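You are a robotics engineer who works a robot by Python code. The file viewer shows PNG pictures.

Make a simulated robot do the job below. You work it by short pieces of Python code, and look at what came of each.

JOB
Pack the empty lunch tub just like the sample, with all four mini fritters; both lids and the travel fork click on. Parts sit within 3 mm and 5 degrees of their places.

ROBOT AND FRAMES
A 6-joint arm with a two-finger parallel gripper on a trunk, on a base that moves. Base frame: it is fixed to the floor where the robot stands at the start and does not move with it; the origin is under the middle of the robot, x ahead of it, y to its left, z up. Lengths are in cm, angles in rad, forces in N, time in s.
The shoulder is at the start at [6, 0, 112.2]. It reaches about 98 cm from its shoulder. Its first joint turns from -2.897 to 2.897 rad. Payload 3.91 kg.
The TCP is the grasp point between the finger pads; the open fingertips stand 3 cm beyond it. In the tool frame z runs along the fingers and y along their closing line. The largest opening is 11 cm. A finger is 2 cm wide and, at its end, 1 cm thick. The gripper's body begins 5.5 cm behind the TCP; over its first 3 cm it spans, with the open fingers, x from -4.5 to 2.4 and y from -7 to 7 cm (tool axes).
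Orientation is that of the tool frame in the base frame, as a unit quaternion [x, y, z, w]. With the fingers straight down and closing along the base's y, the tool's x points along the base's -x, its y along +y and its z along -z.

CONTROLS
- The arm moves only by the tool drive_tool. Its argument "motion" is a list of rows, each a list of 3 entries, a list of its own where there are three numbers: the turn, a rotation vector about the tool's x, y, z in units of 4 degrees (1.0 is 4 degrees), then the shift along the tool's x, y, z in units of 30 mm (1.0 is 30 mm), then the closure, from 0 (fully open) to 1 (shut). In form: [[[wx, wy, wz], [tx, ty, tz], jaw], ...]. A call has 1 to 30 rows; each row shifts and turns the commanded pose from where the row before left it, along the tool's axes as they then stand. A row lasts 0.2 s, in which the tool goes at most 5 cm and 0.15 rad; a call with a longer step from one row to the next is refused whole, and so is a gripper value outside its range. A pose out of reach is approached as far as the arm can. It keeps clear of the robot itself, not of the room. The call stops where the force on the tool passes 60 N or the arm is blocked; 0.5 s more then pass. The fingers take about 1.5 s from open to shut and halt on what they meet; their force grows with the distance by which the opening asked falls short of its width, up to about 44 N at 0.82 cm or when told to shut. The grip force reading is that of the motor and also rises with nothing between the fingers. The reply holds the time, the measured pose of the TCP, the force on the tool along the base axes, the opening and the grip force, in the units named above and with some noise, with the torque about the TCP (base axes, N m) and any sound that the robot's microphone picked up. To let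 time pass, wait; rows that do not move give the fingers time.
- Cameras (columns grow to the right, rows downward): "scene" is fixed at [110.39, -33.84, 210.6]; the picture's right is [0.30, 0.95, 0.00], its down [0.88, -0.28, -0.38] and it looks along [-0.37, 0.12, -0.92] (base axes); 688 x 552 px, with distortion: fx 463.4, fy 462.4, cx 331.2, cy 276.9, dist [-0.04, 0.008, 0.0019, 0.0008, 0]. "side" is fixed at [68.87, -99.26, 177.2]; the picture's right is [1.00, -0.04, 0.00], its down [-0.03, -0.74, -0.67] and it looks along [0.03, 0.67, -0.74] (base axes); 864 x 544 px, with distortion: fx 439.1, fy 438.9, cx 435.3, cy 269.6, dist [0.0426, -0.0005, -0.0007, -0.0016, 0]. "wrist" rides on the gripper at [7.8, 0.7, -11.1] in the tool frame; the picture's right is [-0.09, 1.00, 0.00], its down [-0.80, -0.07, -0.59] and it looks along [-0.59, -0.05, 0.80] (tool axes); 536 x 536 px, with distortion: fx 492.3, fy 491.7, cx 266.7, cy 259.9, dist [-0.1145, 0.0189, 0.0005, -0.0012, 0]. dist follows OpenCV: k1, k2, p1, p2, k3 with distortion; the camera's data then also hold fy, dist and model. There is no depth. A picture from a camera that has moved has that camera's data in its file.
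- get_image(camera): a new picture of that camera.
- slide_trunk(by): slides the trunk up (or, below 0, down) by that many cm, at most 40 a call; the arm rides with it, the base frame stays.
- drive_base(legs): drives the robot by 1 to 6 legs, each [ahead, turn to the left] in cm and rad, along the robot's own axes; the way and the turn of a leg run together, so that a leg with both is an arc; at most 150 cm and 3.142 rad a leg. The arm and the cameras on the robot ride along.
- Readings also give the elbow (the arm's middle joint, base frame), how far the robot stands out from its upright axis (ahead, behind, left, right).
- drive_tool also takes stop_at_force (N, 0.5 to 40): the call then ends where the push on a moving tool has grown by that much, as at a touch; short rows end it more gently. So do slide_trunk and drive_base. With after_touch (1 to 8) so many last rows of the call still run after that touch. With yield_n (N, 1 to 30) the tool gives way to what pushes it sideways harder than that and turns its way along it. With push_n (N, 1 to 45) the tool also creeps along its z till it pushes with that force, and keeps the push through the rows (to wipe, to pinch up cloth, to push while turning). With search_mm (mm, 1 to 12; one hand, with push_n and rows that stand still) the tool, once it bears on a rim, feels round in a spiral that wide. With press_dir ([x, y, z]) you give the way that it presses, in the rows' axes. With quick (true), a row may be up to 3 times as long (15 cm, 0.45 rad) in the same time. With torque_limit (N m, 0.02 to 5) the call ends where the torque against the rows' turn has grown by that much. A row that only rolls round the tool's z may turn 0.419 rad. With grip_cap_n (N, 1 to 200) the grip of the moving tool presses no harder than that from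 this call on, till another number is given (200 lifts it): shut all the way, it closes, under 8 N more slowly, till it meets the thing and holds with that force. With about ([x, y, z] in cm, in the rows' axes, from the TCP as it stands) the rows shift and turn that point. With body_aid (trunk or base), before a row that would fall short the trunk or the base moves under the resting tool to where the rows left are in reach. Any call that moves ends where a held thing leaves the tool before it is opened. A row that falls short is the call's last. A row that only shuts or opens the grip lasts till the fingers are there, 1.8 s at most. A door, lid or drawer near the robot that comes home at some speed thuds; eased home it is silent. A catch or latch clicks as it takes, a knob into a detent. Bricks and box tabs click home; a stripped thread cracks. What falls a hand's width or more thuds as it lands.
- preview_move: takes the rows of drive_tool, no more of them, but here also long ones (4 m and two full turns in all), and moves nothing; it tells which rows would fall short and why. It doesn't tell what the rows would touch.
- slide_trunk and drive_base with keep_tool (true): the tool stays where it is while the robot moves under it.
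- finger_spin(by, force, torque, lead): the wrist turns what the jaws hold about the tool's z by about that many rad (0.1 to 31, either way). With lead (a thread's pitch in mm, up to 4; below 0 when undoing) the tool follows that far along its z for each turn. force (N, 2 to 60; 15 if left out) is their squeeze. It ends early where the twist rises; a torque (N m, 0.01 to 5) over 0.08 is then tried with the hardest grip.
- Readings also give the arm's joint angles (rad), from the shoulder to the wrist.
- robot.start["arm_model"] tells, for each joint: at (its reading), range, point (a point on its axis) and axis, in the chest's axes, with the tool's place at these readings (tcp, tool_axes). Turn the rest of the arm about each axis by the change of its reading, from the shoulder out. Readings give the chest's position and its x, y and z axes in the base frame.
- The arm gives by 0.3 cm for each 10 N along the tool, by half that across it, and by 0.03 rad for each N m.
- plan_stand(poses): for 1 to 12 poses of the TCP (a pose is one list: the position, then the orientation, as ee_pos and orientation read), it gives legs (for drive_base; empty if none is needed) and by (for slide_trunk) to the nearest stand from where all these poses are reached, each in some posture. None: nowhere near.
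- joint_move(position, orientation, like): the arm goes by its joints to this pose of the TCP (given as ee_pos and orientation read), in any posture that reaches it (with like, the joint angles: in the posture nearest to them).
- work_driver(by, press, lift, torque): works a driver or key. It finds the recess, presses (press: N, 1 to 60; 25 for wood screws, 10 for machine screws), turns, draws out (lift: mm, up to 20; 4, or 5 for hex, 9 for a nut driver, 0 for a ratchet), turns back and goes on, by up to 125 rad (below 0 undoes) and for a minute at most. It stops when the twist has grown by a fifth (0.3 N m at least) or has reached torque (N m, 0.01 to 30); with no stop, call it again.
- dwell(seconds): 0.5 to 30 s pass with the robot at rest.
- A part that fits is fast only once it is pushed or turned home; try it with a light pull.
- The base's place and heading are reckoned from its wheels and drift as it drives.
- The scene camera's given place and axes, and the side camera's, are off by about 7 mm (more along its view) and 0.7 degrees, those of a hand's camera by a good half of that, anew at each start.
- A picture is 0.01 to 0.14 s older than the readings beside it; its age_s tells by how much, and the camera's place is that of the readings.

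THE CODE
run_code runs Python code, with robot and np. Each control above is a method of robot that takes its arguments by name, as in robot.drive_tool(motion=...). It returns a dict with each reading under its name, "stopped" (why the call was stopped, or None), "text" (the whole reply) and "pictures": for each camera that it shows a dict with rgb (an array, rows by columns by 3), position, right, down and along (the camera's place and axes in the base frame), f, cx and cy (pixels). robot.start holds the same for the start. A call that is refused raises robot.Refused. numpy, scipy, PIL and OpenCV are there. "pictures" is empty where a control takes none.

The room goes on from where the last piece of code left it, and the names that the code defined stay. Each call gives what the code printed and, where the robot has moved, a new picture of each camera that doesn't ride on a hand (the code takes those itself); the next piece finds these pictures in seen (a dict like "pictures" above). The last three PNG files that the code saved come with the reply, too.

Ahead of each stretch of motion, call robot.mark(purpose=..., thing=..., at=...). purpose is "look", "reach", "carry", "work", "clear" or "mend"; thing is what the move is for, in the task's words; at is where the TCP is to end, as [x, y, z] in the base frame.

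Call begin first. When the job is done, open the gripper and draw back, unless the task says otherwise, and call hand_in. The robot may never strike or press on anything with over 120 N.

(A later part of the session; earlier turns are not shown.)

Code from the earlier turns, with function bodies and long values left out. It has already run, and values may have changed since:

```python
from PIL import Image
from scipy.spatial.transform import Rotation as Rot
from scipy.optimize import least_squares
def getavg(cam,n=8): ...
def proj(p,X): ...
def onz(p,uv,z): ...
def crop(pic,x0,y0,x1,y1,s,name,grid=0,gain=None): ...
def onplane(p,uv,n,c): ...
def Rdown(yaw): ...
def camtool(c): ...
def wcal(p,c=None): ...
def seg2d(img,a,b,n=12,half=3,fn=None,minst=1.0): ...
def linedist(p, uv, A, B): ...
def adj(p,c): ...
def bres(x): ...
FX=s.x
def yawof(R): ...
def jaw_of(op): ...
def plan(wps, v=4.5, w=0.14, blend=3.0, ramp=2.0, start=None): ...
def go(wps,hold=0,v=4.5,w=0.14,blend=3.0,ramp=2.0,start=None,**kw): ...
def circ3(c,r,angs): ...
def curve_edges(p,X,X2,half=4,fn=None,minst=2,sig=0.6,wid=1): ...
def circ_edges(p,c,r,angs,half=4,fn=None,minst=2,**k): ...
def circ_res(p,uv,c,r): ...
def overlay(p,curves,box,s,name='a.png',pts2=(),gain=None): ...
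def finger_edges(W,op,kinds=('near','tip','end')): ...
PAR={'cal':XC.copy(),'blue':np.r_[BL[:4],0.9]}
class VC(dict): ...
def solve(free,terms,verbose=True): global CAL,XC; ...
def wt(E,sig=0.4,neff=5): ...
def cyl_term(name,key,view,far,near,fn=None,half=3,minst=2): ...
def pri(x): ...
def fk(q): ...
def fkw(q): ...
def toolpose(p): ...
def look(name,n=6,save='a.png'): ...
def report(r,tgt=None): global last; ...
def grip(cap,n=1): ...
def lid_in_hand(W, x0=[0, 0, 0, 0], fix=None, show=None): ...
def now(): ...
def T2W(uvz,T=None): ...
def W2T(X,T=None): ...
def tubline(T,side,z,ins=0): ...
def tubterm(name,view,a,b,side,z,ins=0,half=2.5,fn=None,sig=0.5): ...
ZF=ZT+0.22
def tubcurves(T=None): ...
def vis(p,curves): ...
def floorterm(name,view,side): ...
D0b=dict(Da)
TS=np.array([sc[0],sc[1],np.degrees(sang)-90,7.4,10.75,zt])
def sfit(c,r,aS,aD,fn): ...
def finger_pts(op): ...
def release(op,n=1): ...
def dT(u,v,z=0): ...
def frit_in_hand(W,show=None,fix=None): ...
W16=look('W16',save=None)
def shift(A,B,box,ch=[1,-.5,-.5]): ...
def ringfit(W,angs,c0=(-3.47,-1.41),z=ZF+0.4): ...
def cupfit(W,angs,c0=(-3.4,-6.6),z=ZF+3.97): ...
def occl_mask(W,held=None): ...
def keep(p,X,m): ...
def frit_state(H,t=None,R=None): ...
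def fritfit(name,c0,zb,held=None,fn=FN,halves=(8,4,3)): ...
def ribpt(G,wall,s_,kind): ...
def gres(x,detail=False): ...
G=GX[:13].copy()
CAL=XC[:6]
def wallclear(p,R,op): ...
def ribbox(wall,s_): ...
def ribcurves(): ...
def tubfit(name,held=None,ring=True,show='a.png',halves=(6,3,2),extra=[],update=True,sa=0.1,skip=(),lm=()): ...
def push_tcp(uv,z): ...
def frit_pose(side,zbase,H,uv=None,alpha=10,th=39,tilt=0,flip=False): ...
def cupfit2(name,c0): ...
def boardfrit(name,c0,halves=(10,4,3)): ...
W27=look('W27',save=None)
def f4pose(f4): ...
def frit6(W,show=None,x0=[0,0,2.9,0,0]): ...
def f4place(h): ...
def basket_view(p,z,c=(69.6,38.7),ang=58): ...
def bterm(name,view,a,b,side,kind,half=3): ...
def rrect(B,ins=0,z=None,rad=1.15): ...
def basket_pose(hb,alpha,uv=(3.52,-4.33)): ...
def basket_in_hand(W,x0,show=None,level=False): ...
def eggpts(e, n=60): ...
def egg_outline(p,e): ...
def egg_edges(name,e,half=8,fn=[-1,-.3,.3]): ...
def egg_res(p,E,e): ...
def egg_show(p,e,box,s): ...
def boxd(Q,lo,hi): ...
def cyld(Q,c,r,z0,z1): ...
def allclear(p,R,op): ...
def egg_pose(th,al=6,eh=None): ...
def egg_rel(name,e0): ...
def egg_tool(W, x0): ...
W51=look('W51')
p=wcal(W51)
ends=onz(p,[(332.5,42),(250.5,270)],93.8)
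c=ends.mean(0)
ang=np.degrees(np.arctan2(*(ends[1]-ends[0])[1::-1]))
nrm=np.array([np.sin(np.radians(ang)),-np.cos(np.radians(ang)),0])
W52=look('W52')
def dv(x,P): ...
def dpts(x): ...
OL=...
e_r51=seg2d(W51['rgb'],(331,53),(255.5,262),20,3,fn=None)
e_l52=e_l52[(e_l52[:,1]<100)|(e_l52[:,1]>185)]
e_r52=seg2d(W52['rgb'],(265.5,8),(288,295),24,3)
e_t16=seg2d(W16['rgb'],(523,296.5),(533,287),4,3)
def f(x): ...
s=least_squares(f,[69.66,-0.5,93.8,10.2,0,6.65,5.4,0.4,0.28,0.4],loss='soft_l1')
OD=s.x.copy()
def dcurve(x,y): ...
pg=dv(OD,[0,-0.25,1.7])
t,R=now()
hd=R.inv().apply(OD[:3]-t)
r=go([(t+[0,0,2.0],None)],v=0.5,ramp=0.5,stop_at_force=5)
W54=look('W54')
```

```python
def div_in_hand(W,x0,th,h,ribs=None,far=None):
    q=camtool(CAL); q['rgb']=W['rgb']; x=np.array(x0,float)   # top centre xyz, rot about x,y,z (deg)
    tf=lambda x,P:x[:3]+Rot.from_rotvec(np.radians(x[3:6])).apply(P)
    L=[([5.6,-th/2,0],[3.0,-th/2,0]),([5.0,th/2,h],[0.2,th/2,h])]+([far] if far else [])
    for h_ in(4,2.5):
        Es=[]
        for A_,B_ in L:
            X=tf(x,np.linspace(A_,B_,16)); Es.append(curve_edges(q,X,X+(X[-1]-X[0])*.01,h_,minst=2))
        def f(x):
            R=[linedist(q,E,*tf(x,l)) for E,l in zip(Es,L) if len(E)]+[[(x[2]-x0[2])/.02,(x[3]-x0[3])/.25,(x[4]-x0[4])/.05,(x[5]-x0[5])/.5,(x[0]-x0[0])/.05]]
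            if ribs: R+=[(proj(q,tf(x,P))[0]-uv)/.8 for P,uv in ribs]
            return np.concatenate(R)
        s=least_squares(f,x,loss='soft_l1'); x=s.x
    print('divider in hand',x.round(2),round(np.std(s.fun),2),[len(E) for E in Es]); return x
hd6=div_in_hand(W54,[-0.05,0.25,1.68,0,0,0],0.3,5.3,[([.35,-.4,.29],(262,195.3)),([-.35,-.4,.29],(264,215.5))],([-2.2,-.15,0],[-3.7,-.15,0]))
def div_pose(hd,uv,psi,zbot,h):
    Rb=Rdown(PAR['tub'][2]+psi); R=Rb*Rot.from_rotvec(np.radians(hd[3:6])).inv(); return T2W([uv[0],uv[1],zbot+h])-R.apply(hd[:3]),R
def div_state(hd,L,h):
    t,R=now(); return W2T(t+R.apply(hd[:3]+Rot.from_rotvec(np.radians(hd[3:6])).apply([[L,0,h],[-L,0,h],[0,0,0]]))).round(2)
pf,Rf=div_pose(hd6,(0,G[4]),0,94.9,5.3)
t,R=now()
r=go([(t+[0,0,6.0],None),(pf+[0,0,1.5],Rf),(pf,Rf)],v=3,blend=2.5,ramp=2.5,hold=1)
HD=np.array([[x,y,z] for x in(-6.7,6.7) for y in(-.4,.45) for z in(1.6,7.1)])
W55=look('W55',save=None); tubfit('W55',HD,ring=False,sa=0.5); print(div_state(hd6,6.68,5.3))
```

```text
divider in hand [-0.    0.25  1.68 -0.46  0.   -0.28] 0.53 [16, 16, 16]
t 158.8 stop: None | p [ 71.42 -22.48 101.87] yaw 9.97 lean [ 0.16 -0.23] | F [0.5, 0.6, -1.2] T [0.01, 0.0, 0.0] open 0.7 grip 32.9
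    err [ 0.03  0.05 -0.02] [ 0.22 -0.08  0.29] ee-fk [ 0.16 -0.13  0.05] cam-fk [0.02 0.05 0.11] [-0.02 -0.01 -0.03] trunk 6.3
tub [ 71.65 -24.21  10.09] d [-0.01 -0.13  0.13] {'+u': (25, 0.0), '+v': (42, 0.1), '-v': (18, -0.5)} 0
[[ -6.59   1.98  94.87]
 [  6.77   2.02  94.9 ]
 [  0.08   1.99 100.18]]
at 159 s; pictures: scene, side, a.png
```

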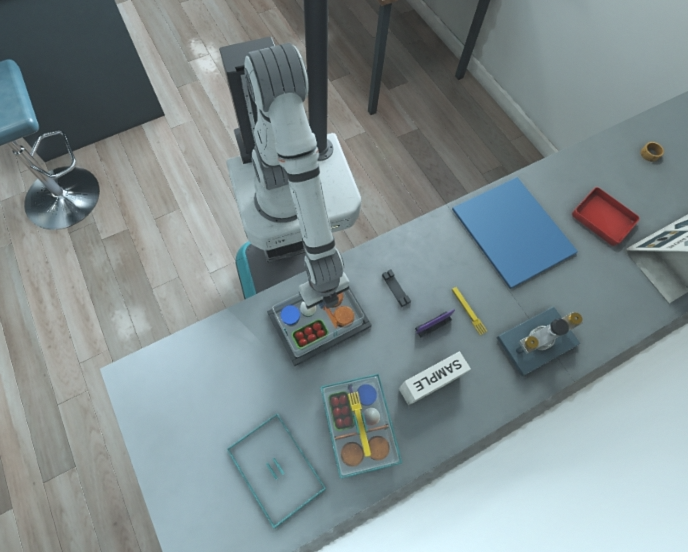

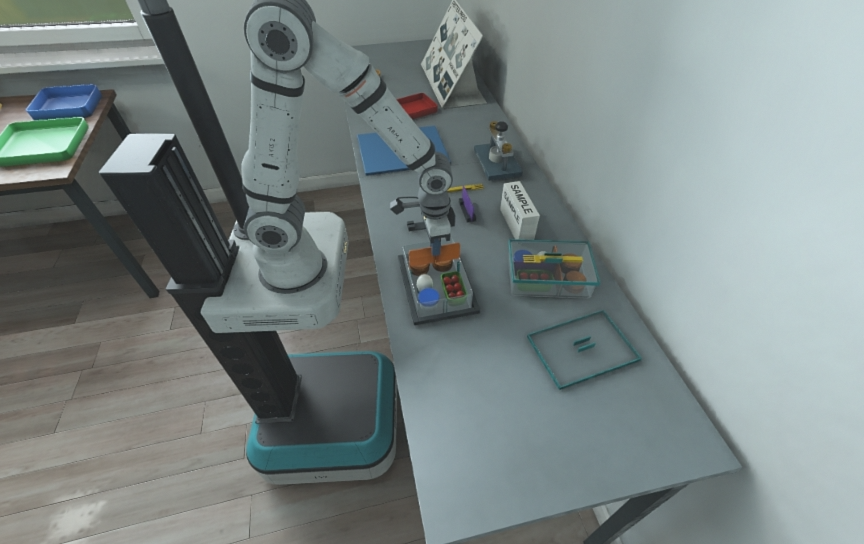

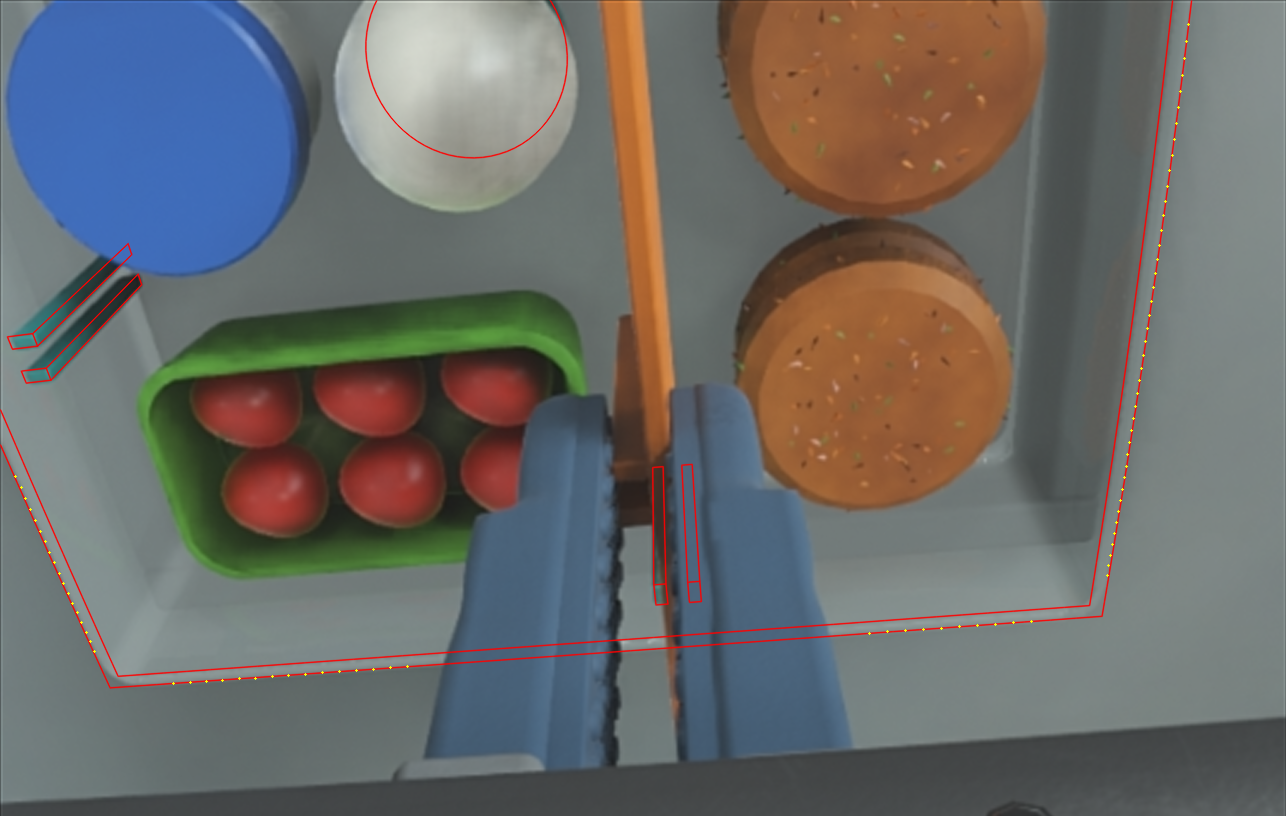

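```python
robot.mark(purpose='work',thing='orange divider',at=list(map(float,div_pose(hd6,(0,G[4]),0,ZF,5.3)[0])))
p1,Rf=div_pose(hd6,(0,G[4]),0,94.35,5.3); p2,_=div_pose(hd6,(0,G[4]),0,93.3,5.3)
r=go([(p1,Rf),(p2,Rf)],v=0.3,ramp=0.5,blend=0,stop_at_force=3)
W56=look('W56',save=None); tubfit('W56',HD,ring=False,sa=0.5); print(div_state(hd6,6.68,5.3))
p=wcal(W56); overlay(p,[T2W(e) for e in ribcurves()[:4]],(245,215,305,320),9,'b.png');
```

```text
t 160.7 stop: None | p [ 71.37 -22.7  100.42] yaw 9.95 lean [ 0.12 -0.73] | F [0.1, 0.3, -0.4] T [0.02, 0.01, -0.02] open 0.7 grip 32.7
    err [-0.   -0.04  0.13] [-0.28 -0.04  0.15] ee-fk [ 0.06 -0.03 -0.06] cam-fk [ 0.03 -0.01 -0.01] [-0.01  0.13  0.02] trunk 6.3
tub [ 71.77 -24.17  10.  ] d [ 0.12  0.03 -0.08] {'+u': (25, 0.1), '+v': (44, -0.1), '-v': (15, 0.7)} 0
[[-6.82  1.7  93.43]
 [ 6.54  1.75 93.43]
 [-0.14  1.75 98.73]]
at 161 s; pictures: scene, side, a.png, b.png
```

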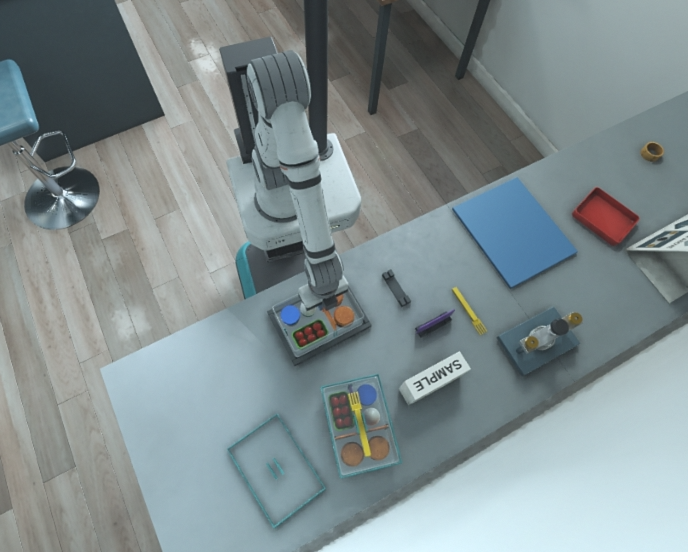

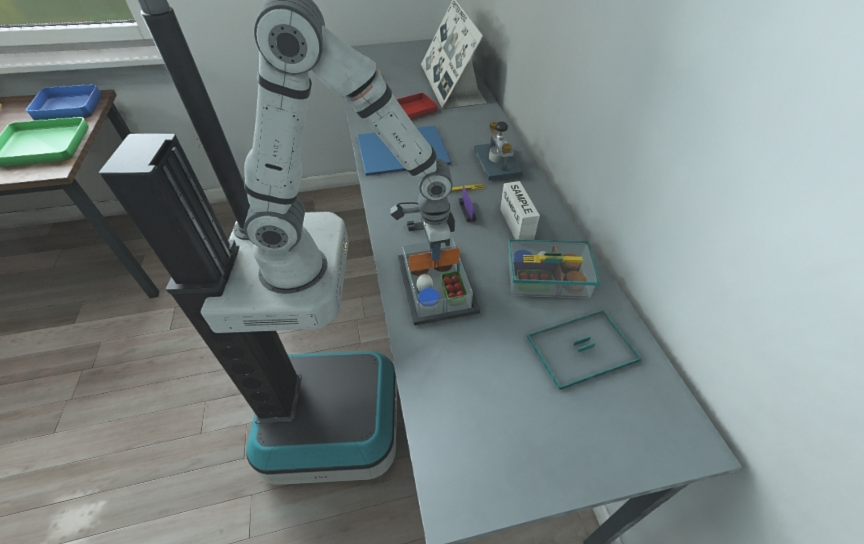

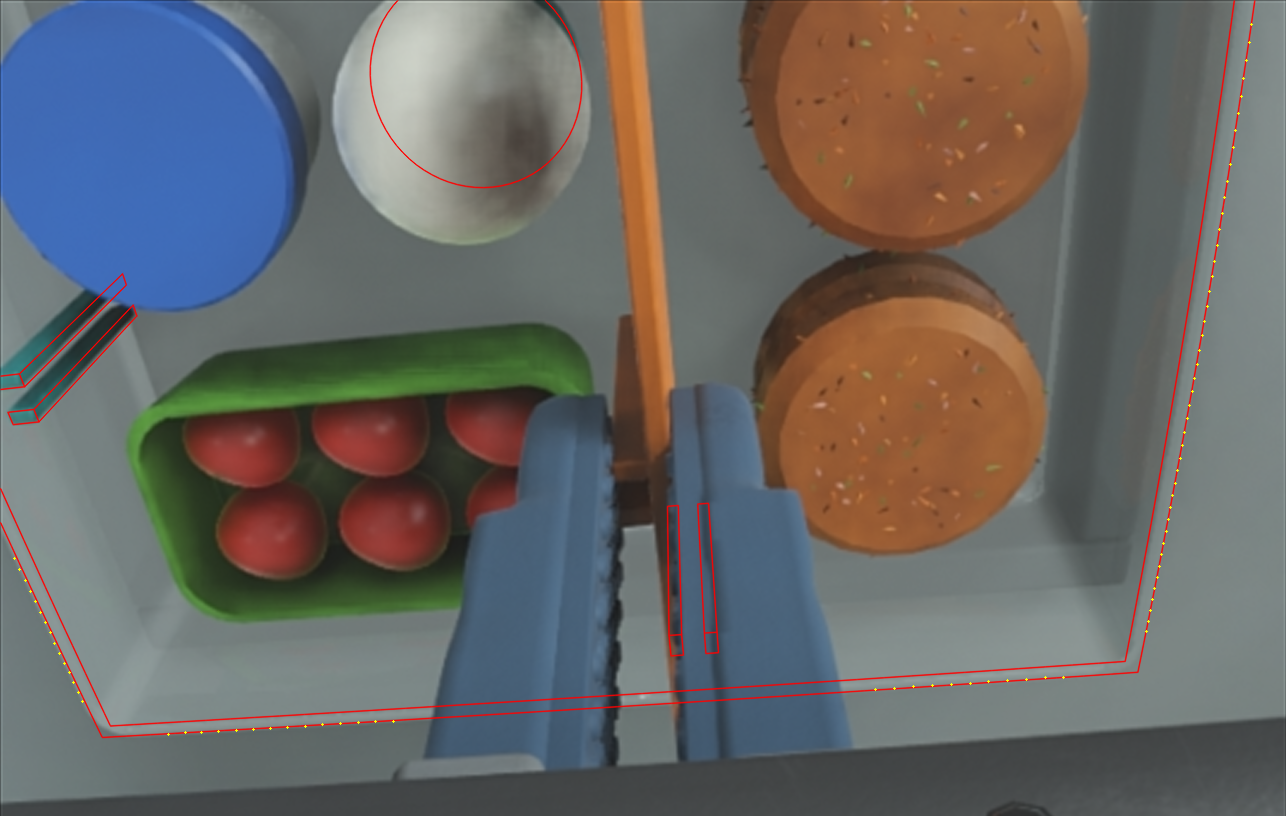

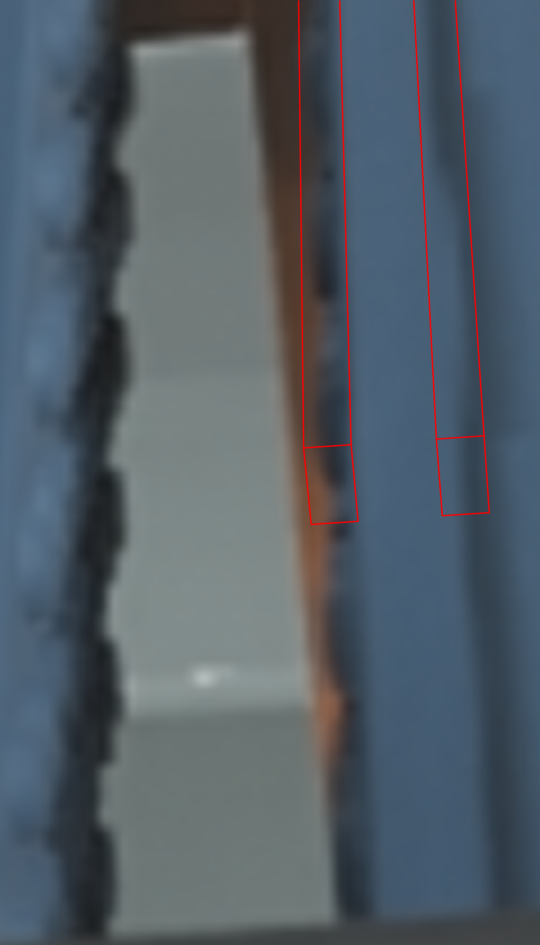

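```python
t,R=now()
r=go([(t+dT(0.05,0.10,-0.1),None),(t+dT(0.05,0.10,-1.2),None)],v=0.15,ramp=0,blend=0,stop_at_force=3)
W57=look('W57',save=None); tubfit('W57',HD,ring=False,sa=0.5); print(div_state(hd6,6.68,5.3))
```

```text
t 162.9 stop: None | p [ 71.39 -22.54  99.16] yaw 10.06 lean [ 0.08 -0.8 ] | F [-1.0, 0.3, -0.4] T [-0.06, 0.02, 0.02] open 0.7 grip 32.8
    err [-0.02  0.05 -0.05] [-0.07  0.05  0.11] ee-fk [ 0.06 -0.09 -0.01] cam-fk [-0.02  0.02 -0.  ] [ 0.04  0.09 -0.01] trunk 6.3
tub [ 71.77 -24.18  10.02] d [ 0.   -0.    0.01] {'+v': (41, 0.0), '-v': (8, 0.0)} 0
[[-6.78  1.83 92.19]
 [ 6.58  1.91 92.17]
 [-0.1   1.9  97.48]]
at 163 s; pictures: scene, side, a.png
```

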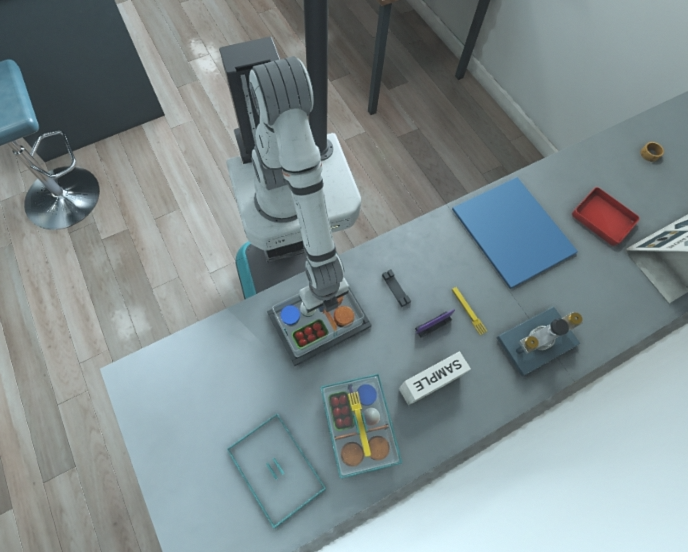

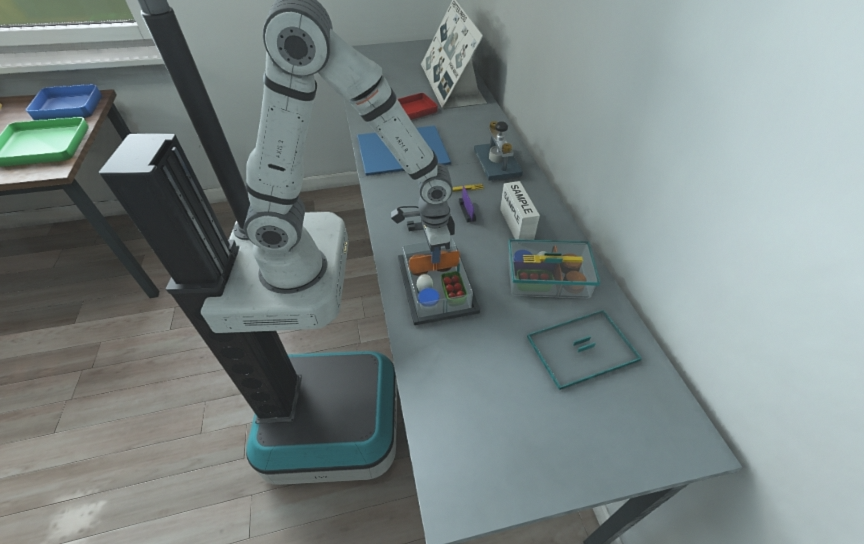

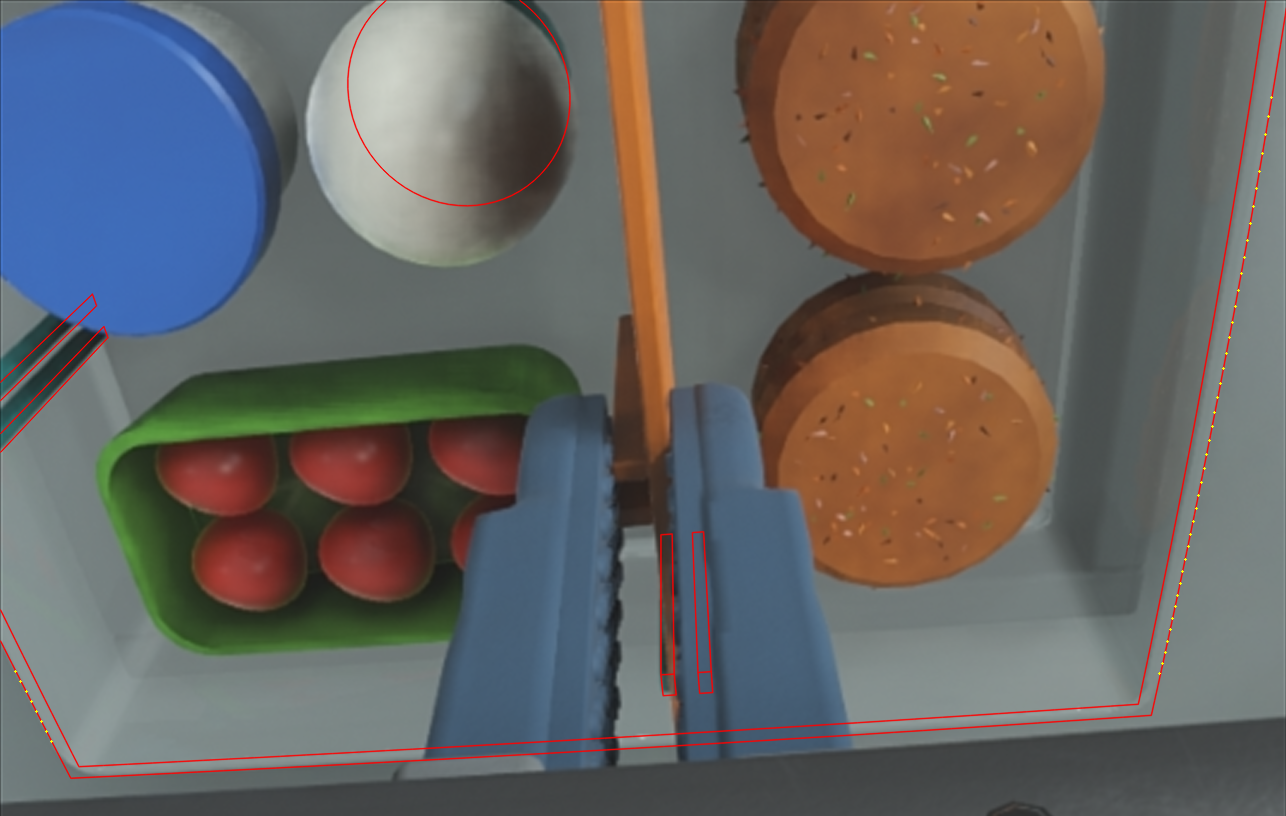

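```python
t,R=now()
r=go([(t+dT(0,-0.03,-3.5),None)],v=0.5,ramp=0.5,stop_at_force=6)
if not r['stopped']:
    t,R=now(); r=go([(t+dT(0,0,-1.4),None)],v=0.15,ramp=0,stop_at_force=10)
W58=look('W58',save=None); tubfit('W58',HD,ring=False,sa=0.5); print(div_state(hd6,6.68,5.3))
```

```text
t 164.9 stop: None | p [ 71.38 -22.6   95.61] yaw 10.00 lean [ 0.02 -0.76] | F [0.2, 0.1, 0.1] T [0.04, -0.01, 0.01] open 0.7 grip 32.4
    err [-0.01 -0.03 -0.05] [ 0.04  0.06 -0.06] ee-fk [ 0.19  0.05 -0.02] cam-fk [-0.06  0.07 -0.11] [ 0.05  0.1  -0.08] trunk 6.3
t 166.5 stop: stopped in row 6: the force on the tool changed by as much as was asked; the commanded pose now lies on the row's line, as far along as the tool got | p [ 71.49 -22.58  95.47] yaw 9.90 lean [ 0.07 -0.71] | F [-1.6, 0.1, 0.7] T [0.02, -0.06, 0.03] open 0.7 grip 32.9
    err [0.1  0.02 1.26] [ 0.05 -0.05 -0.1 ] ee-fk [ 0.03 -0.02 -0.11] cam-fk [-0.05  0.07  0.04] [-0.14  0.04  0.04] trunk 6.2
   >> stopped in row 6: the force on the tool changed by as much as was asked; the commanded pose now lies on the row's line, as far along as the tool got
tub [ 71.77 -24.18  10.02] d [0. 0. 0.] {} 0
[[-6.69  1.81 88.49]
 [ 6.67  1.85 88.48]
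 [-0.    1.86 93.78]]
at 167 s; pictures: scene, side, a.png
```

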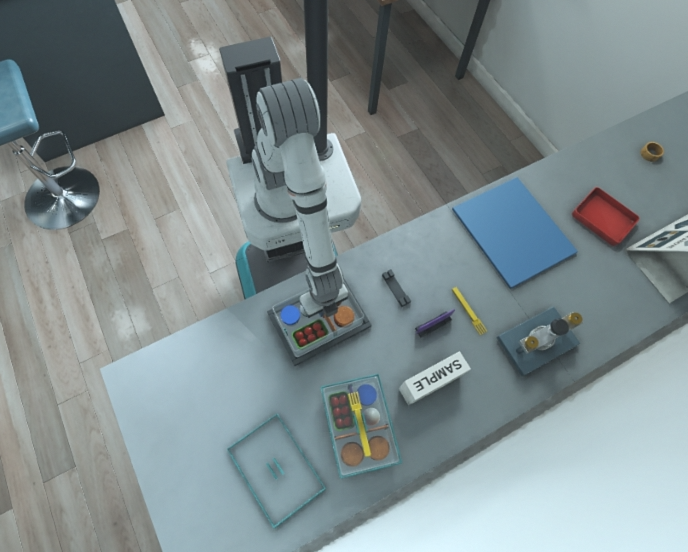

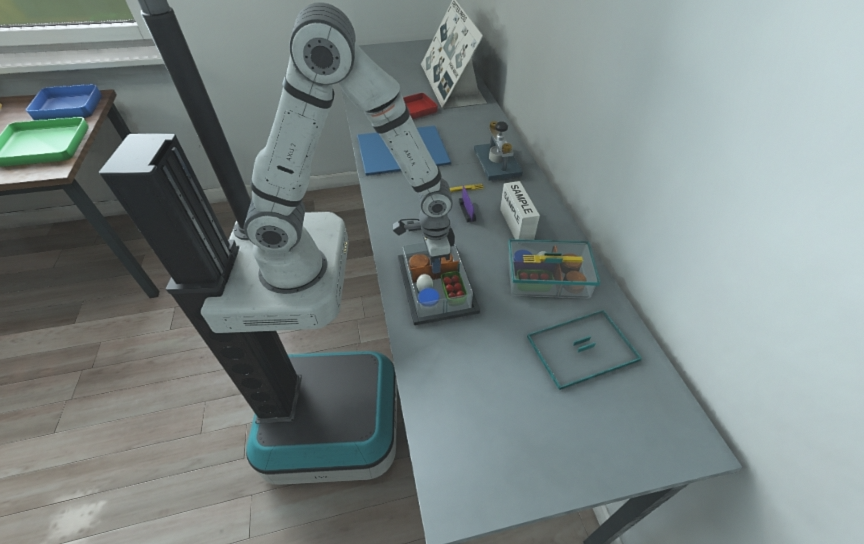

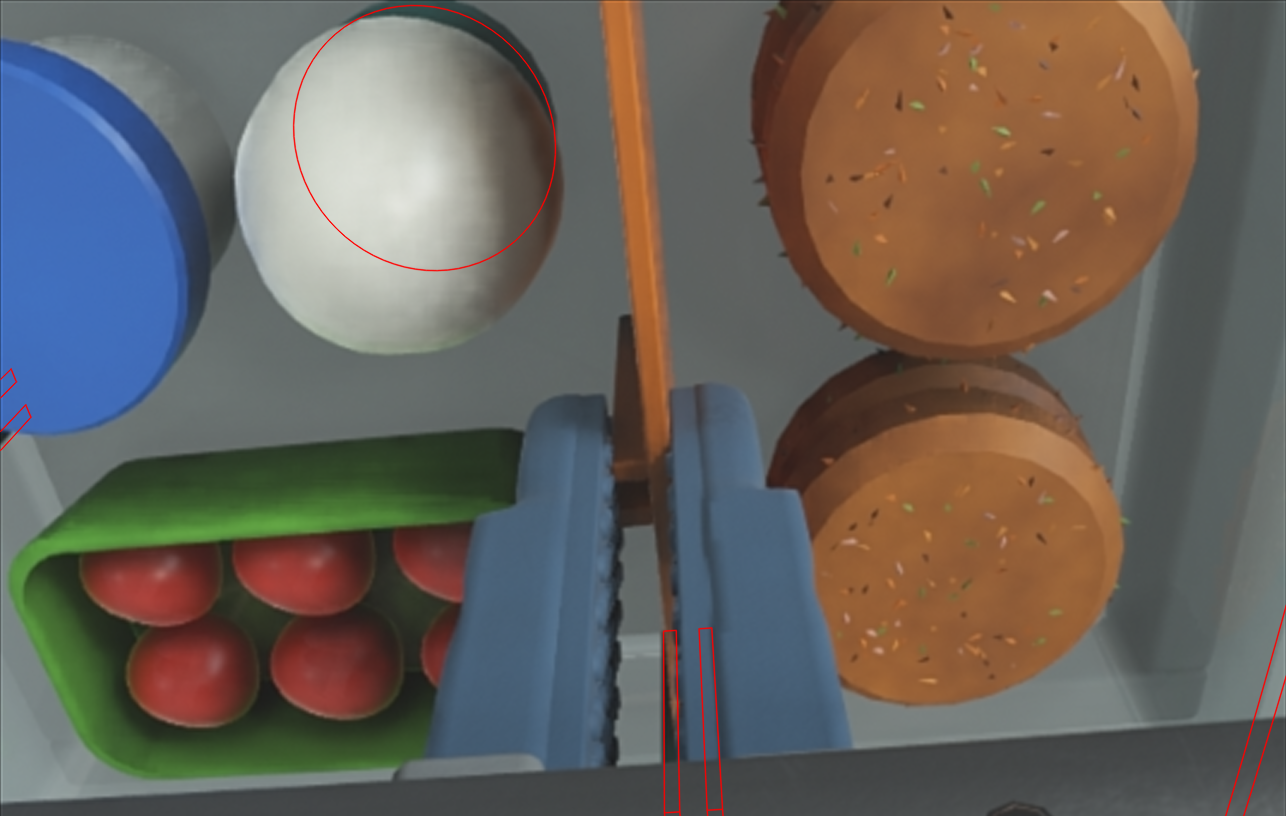

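```python
n=Rot.from_euler('z',OD[3],degrees=True).apply([0,1,0]); c0=n@OD[:3]
loc=lambda X:Rot.from_euler('z',OD[3],degrees=True).inv().apply(X-np.r_[OD[:2],0]).round(2)
print('W16 corners',loc(onplane(wcal(W16),[(491.5,225.3),(500.5,229),(484,233),(535,282),(516,298)],n,c0-0.15)))
print('W51 far bottom',loc(onplane(wcal(W51),[(249,219),(282.5,114),(296,76),(262,186)],n,c0-0.15)))
# sample dividers from the side camera
nu=T2W([1,0,0],TS)-T2W([0,0,0],TS); print('sample purple top',W2T(onplane(D0b,seg2d(D0b['rgb'],(515,261.3),(522,261.5),6,2,minst=.3),nu,nu@T2W([-.15,0,0],TS)),TS).round(2))
D3=adj(getavg('side',10),FX[6:]); S3=adj(getavg('scene',6),FX[:6])
Image.fromarray(np.hstack([crop(D3,400,235,480,320,8,None,10),crop(W27,466,255,536,340,8,None,10)])).save('a.png')
```

```text
W16 corners [[-6.44 -0.15 88.25]
 [-6.7  -0.15 89.05]
 [-5.76 -0.15 88.25]
 [-6.18 -0.15 93.84]
 [-4.8  -0.15 93.76]]
W51 far bottom [[ 6.47 -0.15 88.25]
 [-0.61 -0.15 87.6 ]
 [-3.   -0.15 87.89]
 [ 3.52 -0.15 89.04]]
sample purple top [[-0.15 -9.26 93.15]
 [-0.15 -8.91 93.24]
 [-0.15 -8.54 93.26]
 [-0.15 -8.18 93.26]
 [-0.15 -7.81 93.25]
 [-0.15 -7.44 93.18]]
at 167 s; pictures: a.png
```

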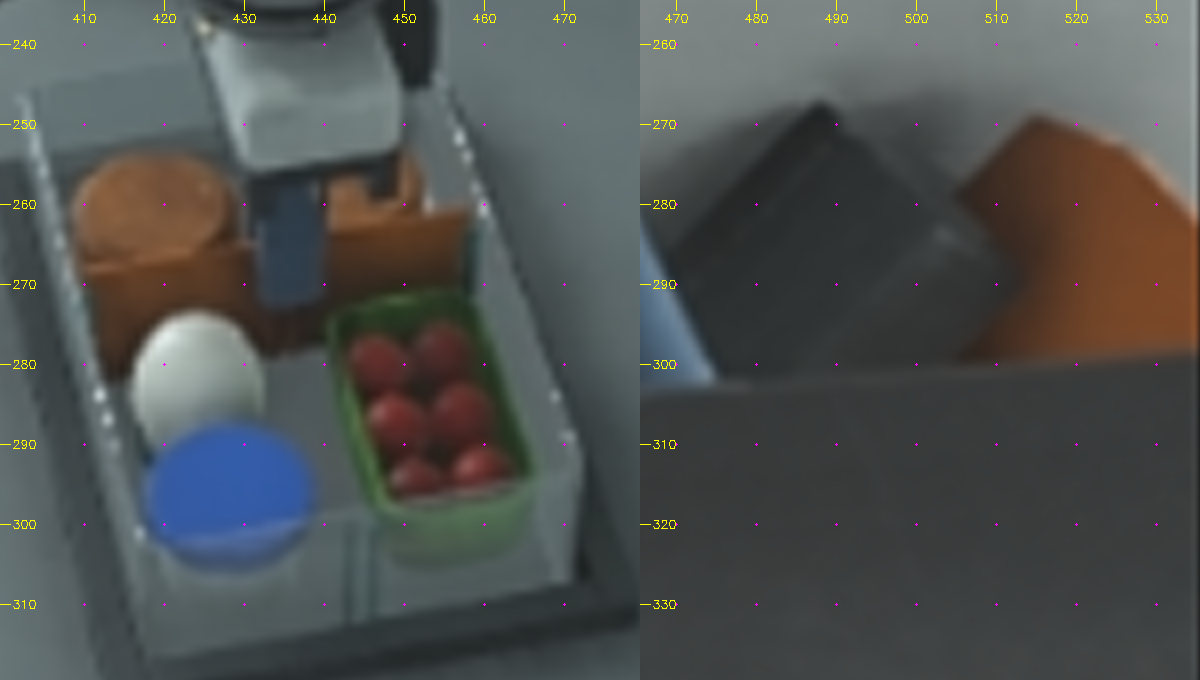

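```python
t,R=now()
r=go([(t+[0,0,-1.2],None)],v=0.2,ramp=0,stop_at_force=18)
print(div_state(hd6,6.68,5.5))
W59=look('W59',save=None)
Image.fromarray(np.hstack([crop(W54,230,120,310,240,6,None,10),crop(W59,230,120,310,240,6,None,10)])).save('a.png')
```

```text
t 168.2 stop: stopped in row 6: the force on the tool changed by as much as was asked; the commanded pose now lies on the row's line, as far along as the tool got | p [ 71.49 -22.58  95.47] yaw 10.01 lean [ 0.07 -0.71] | F [-0.6, -0.6, 1.8] T [-0.02, -0.02, -0.03] open 0.7 grip 33.2
    err [-0.   0.   1.2] [-0.    0.    0.11] ee-fk [ 0.03 -0.05 -0.11] cam-fk [-0.06  0.05  0.04] [-0.13  0.03 -0.07] trunk 6.2
   >> stopped in row 6: the force on the tool changed by as much as was asked; the commanded pose now lies on the row's line, as far along as the tool got
[[-6.69  1.8  88.29]
 [ 6.67  1.86 88.28]
 [-0.    1.86 93.78]]
at 168 s; pictures: scene, side, a.png
```

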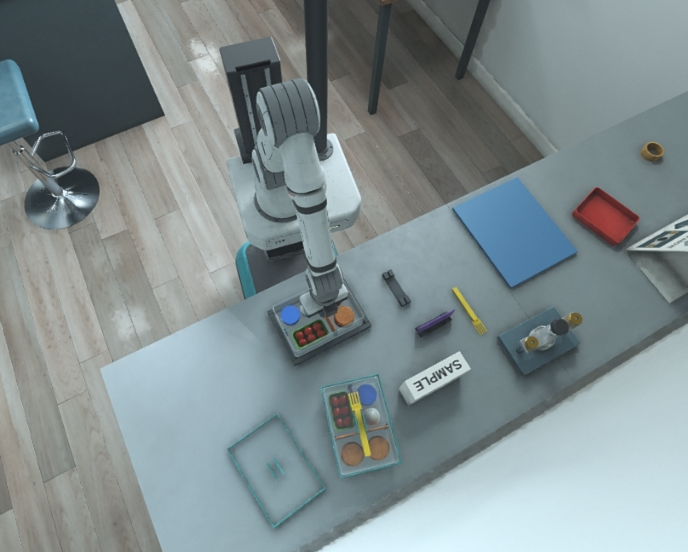

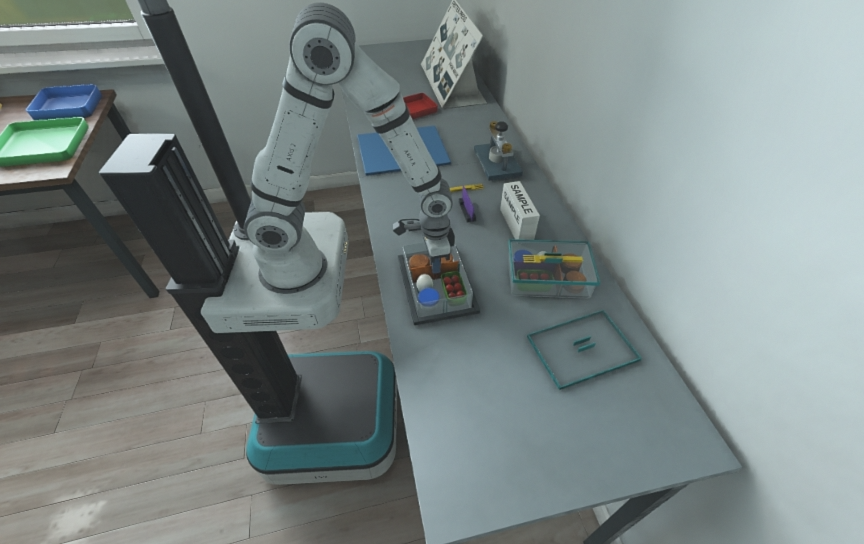

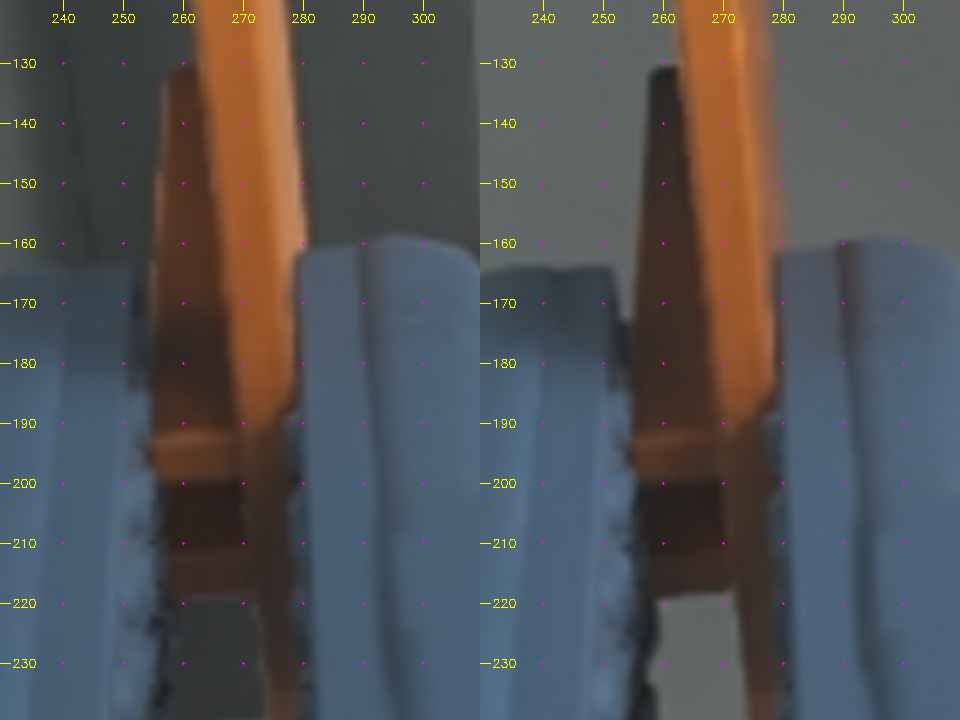

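```python
t,R=now()
robot.mark(purpose='clear',thing='orange divider',at=list(map(float,t+[0,0,6])))
r=release(1.6)
assert r['grasp_force']<1.5
t,R=now()
robot.mark(purpose='reach',thing='purple divider',at=[82.8,5.2,95.4])
r=go([(t+[0,0,2.6],None,1.6),(t+[0.5,1.5,6.5],None,2.2),([81.2,2.9,103.5],Rdown(80),4.5)],v=3.5,blend=2,ramp=2.5,hold=1)
W60=look('W60')
```

```text
t 168.7 stop: None | p [ 71.51 -22.58  95.47] yaw 10.01 lean [ 0.13 -0.7 ] | F [-0.4, -0.2, -0.4] T [0.01, -0.03, -0.01] open 1.6 grip 0.1
     ee-fk [ 0.01 -0.04 -0.12] cam-fk [-0.07  0.05  0.02] [-0.14  0.09 -0.07] trunk 6.2
   >> mean force: [-0.04, -0.29, 0.78]
t 172.3 stop: None | p [ 81.22   2.84 103.51] yaw 79.49 lean [ 0.1 -0.1] | F [-0.2, 0.3, 0.4] T [-0.02, 0.0, -0.01] open 4.57 grip 0.0
    err [ 0.02 -0.06  0.01] [-0.1  -0.1  -0.51] ee-fk [ 0.12 -0.11 -0.03] cam-fk [ 0.08 -0.06 -0.  ] [-0.03  0.09  0.02] trunk 6.2
at 172 s; pictures: scene, side, a.png
```

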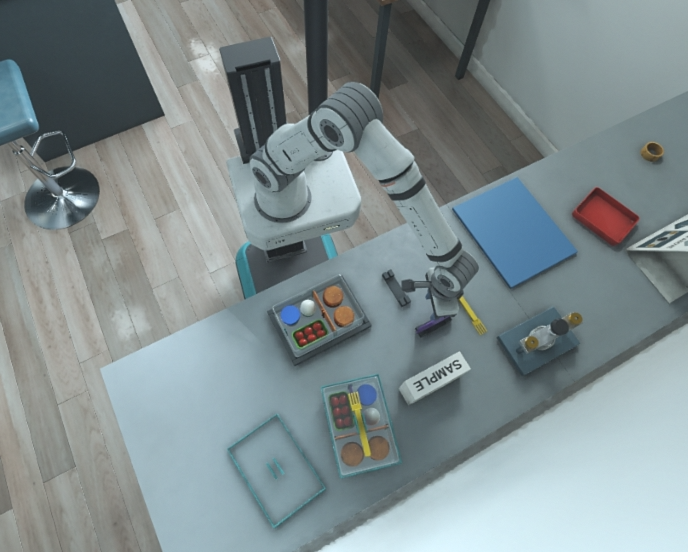

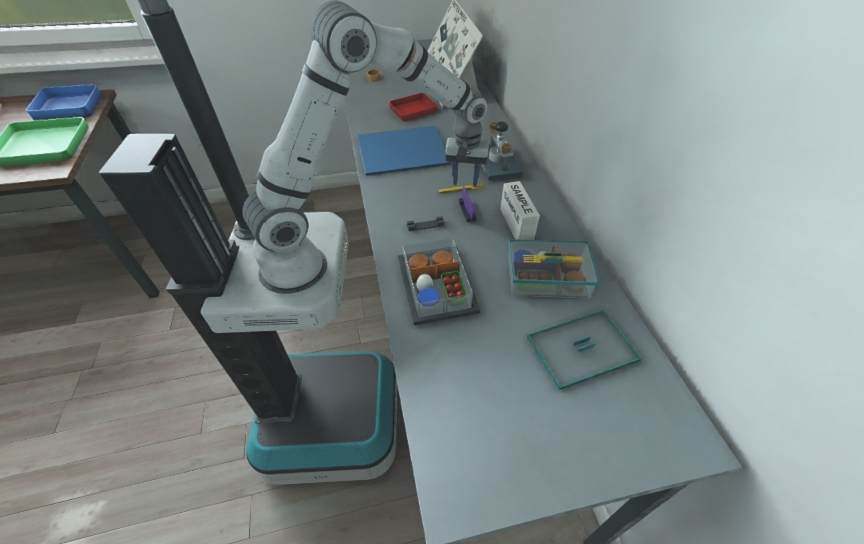

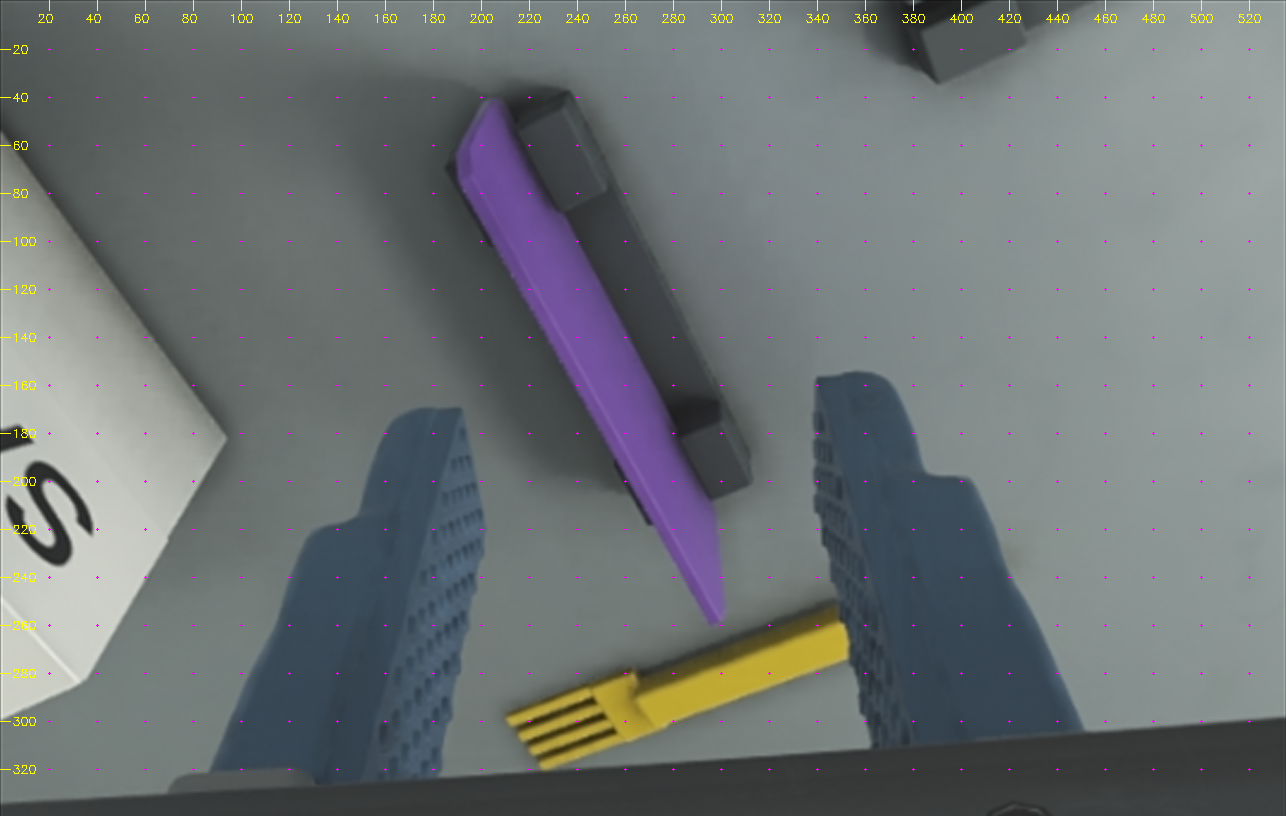

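```python
p=wcal(W60); ends=np.vstack([onz(p,[(192.5,63.5)],93.33),onz(p,[(298.5,259)],93.33)]); c=ends.mean(0); ang=np.degrees(np.arctan2(*(ends[1]-ends[0])[1::-1])); print(ends,c,ang,np.linalg.norm(ends[1]-ends[0]))
r=go([(np.r_[c[:2],98.3],Rdown(ang),2.4)],v=2.2,ramp=1.5,hold=1)
W61=look('W61')
Image.fromarray(np.hstack([crop(W60,180,30,235,105,8,None,5),crop(W60,265,195,320,270,8,None,5),crop(W61,255,245,310,320,8,None,5)])).save('b.png')
```

```text
[[83.70749088 -0.14958697 93.33      ]
 [81.83871856 11.11179478 93.33      ]] [82.77310472  5.48110391 93.33      ] 99.42209806341651 11.415385626890004
t 174.0 stop: None | p [82.83  5.54 98.29] yaw 99.80 lean [-0.01  0.08] | F [-0.5, 0.6, -0.1] T [0.02, 0.01, 0.03] open 2.35 grip 0.1
    err [ 0.05  0.06 -0.01] [0.08 0.01 0.38] ee-fk [ 0.08 -0.04 -0.05] cam-fk [-0.03 -0.07 -0.13] [-0.1   0.17 -0.02] trunk 6.2
at 174 s; pictures: scene, side, a.png, b.png
```

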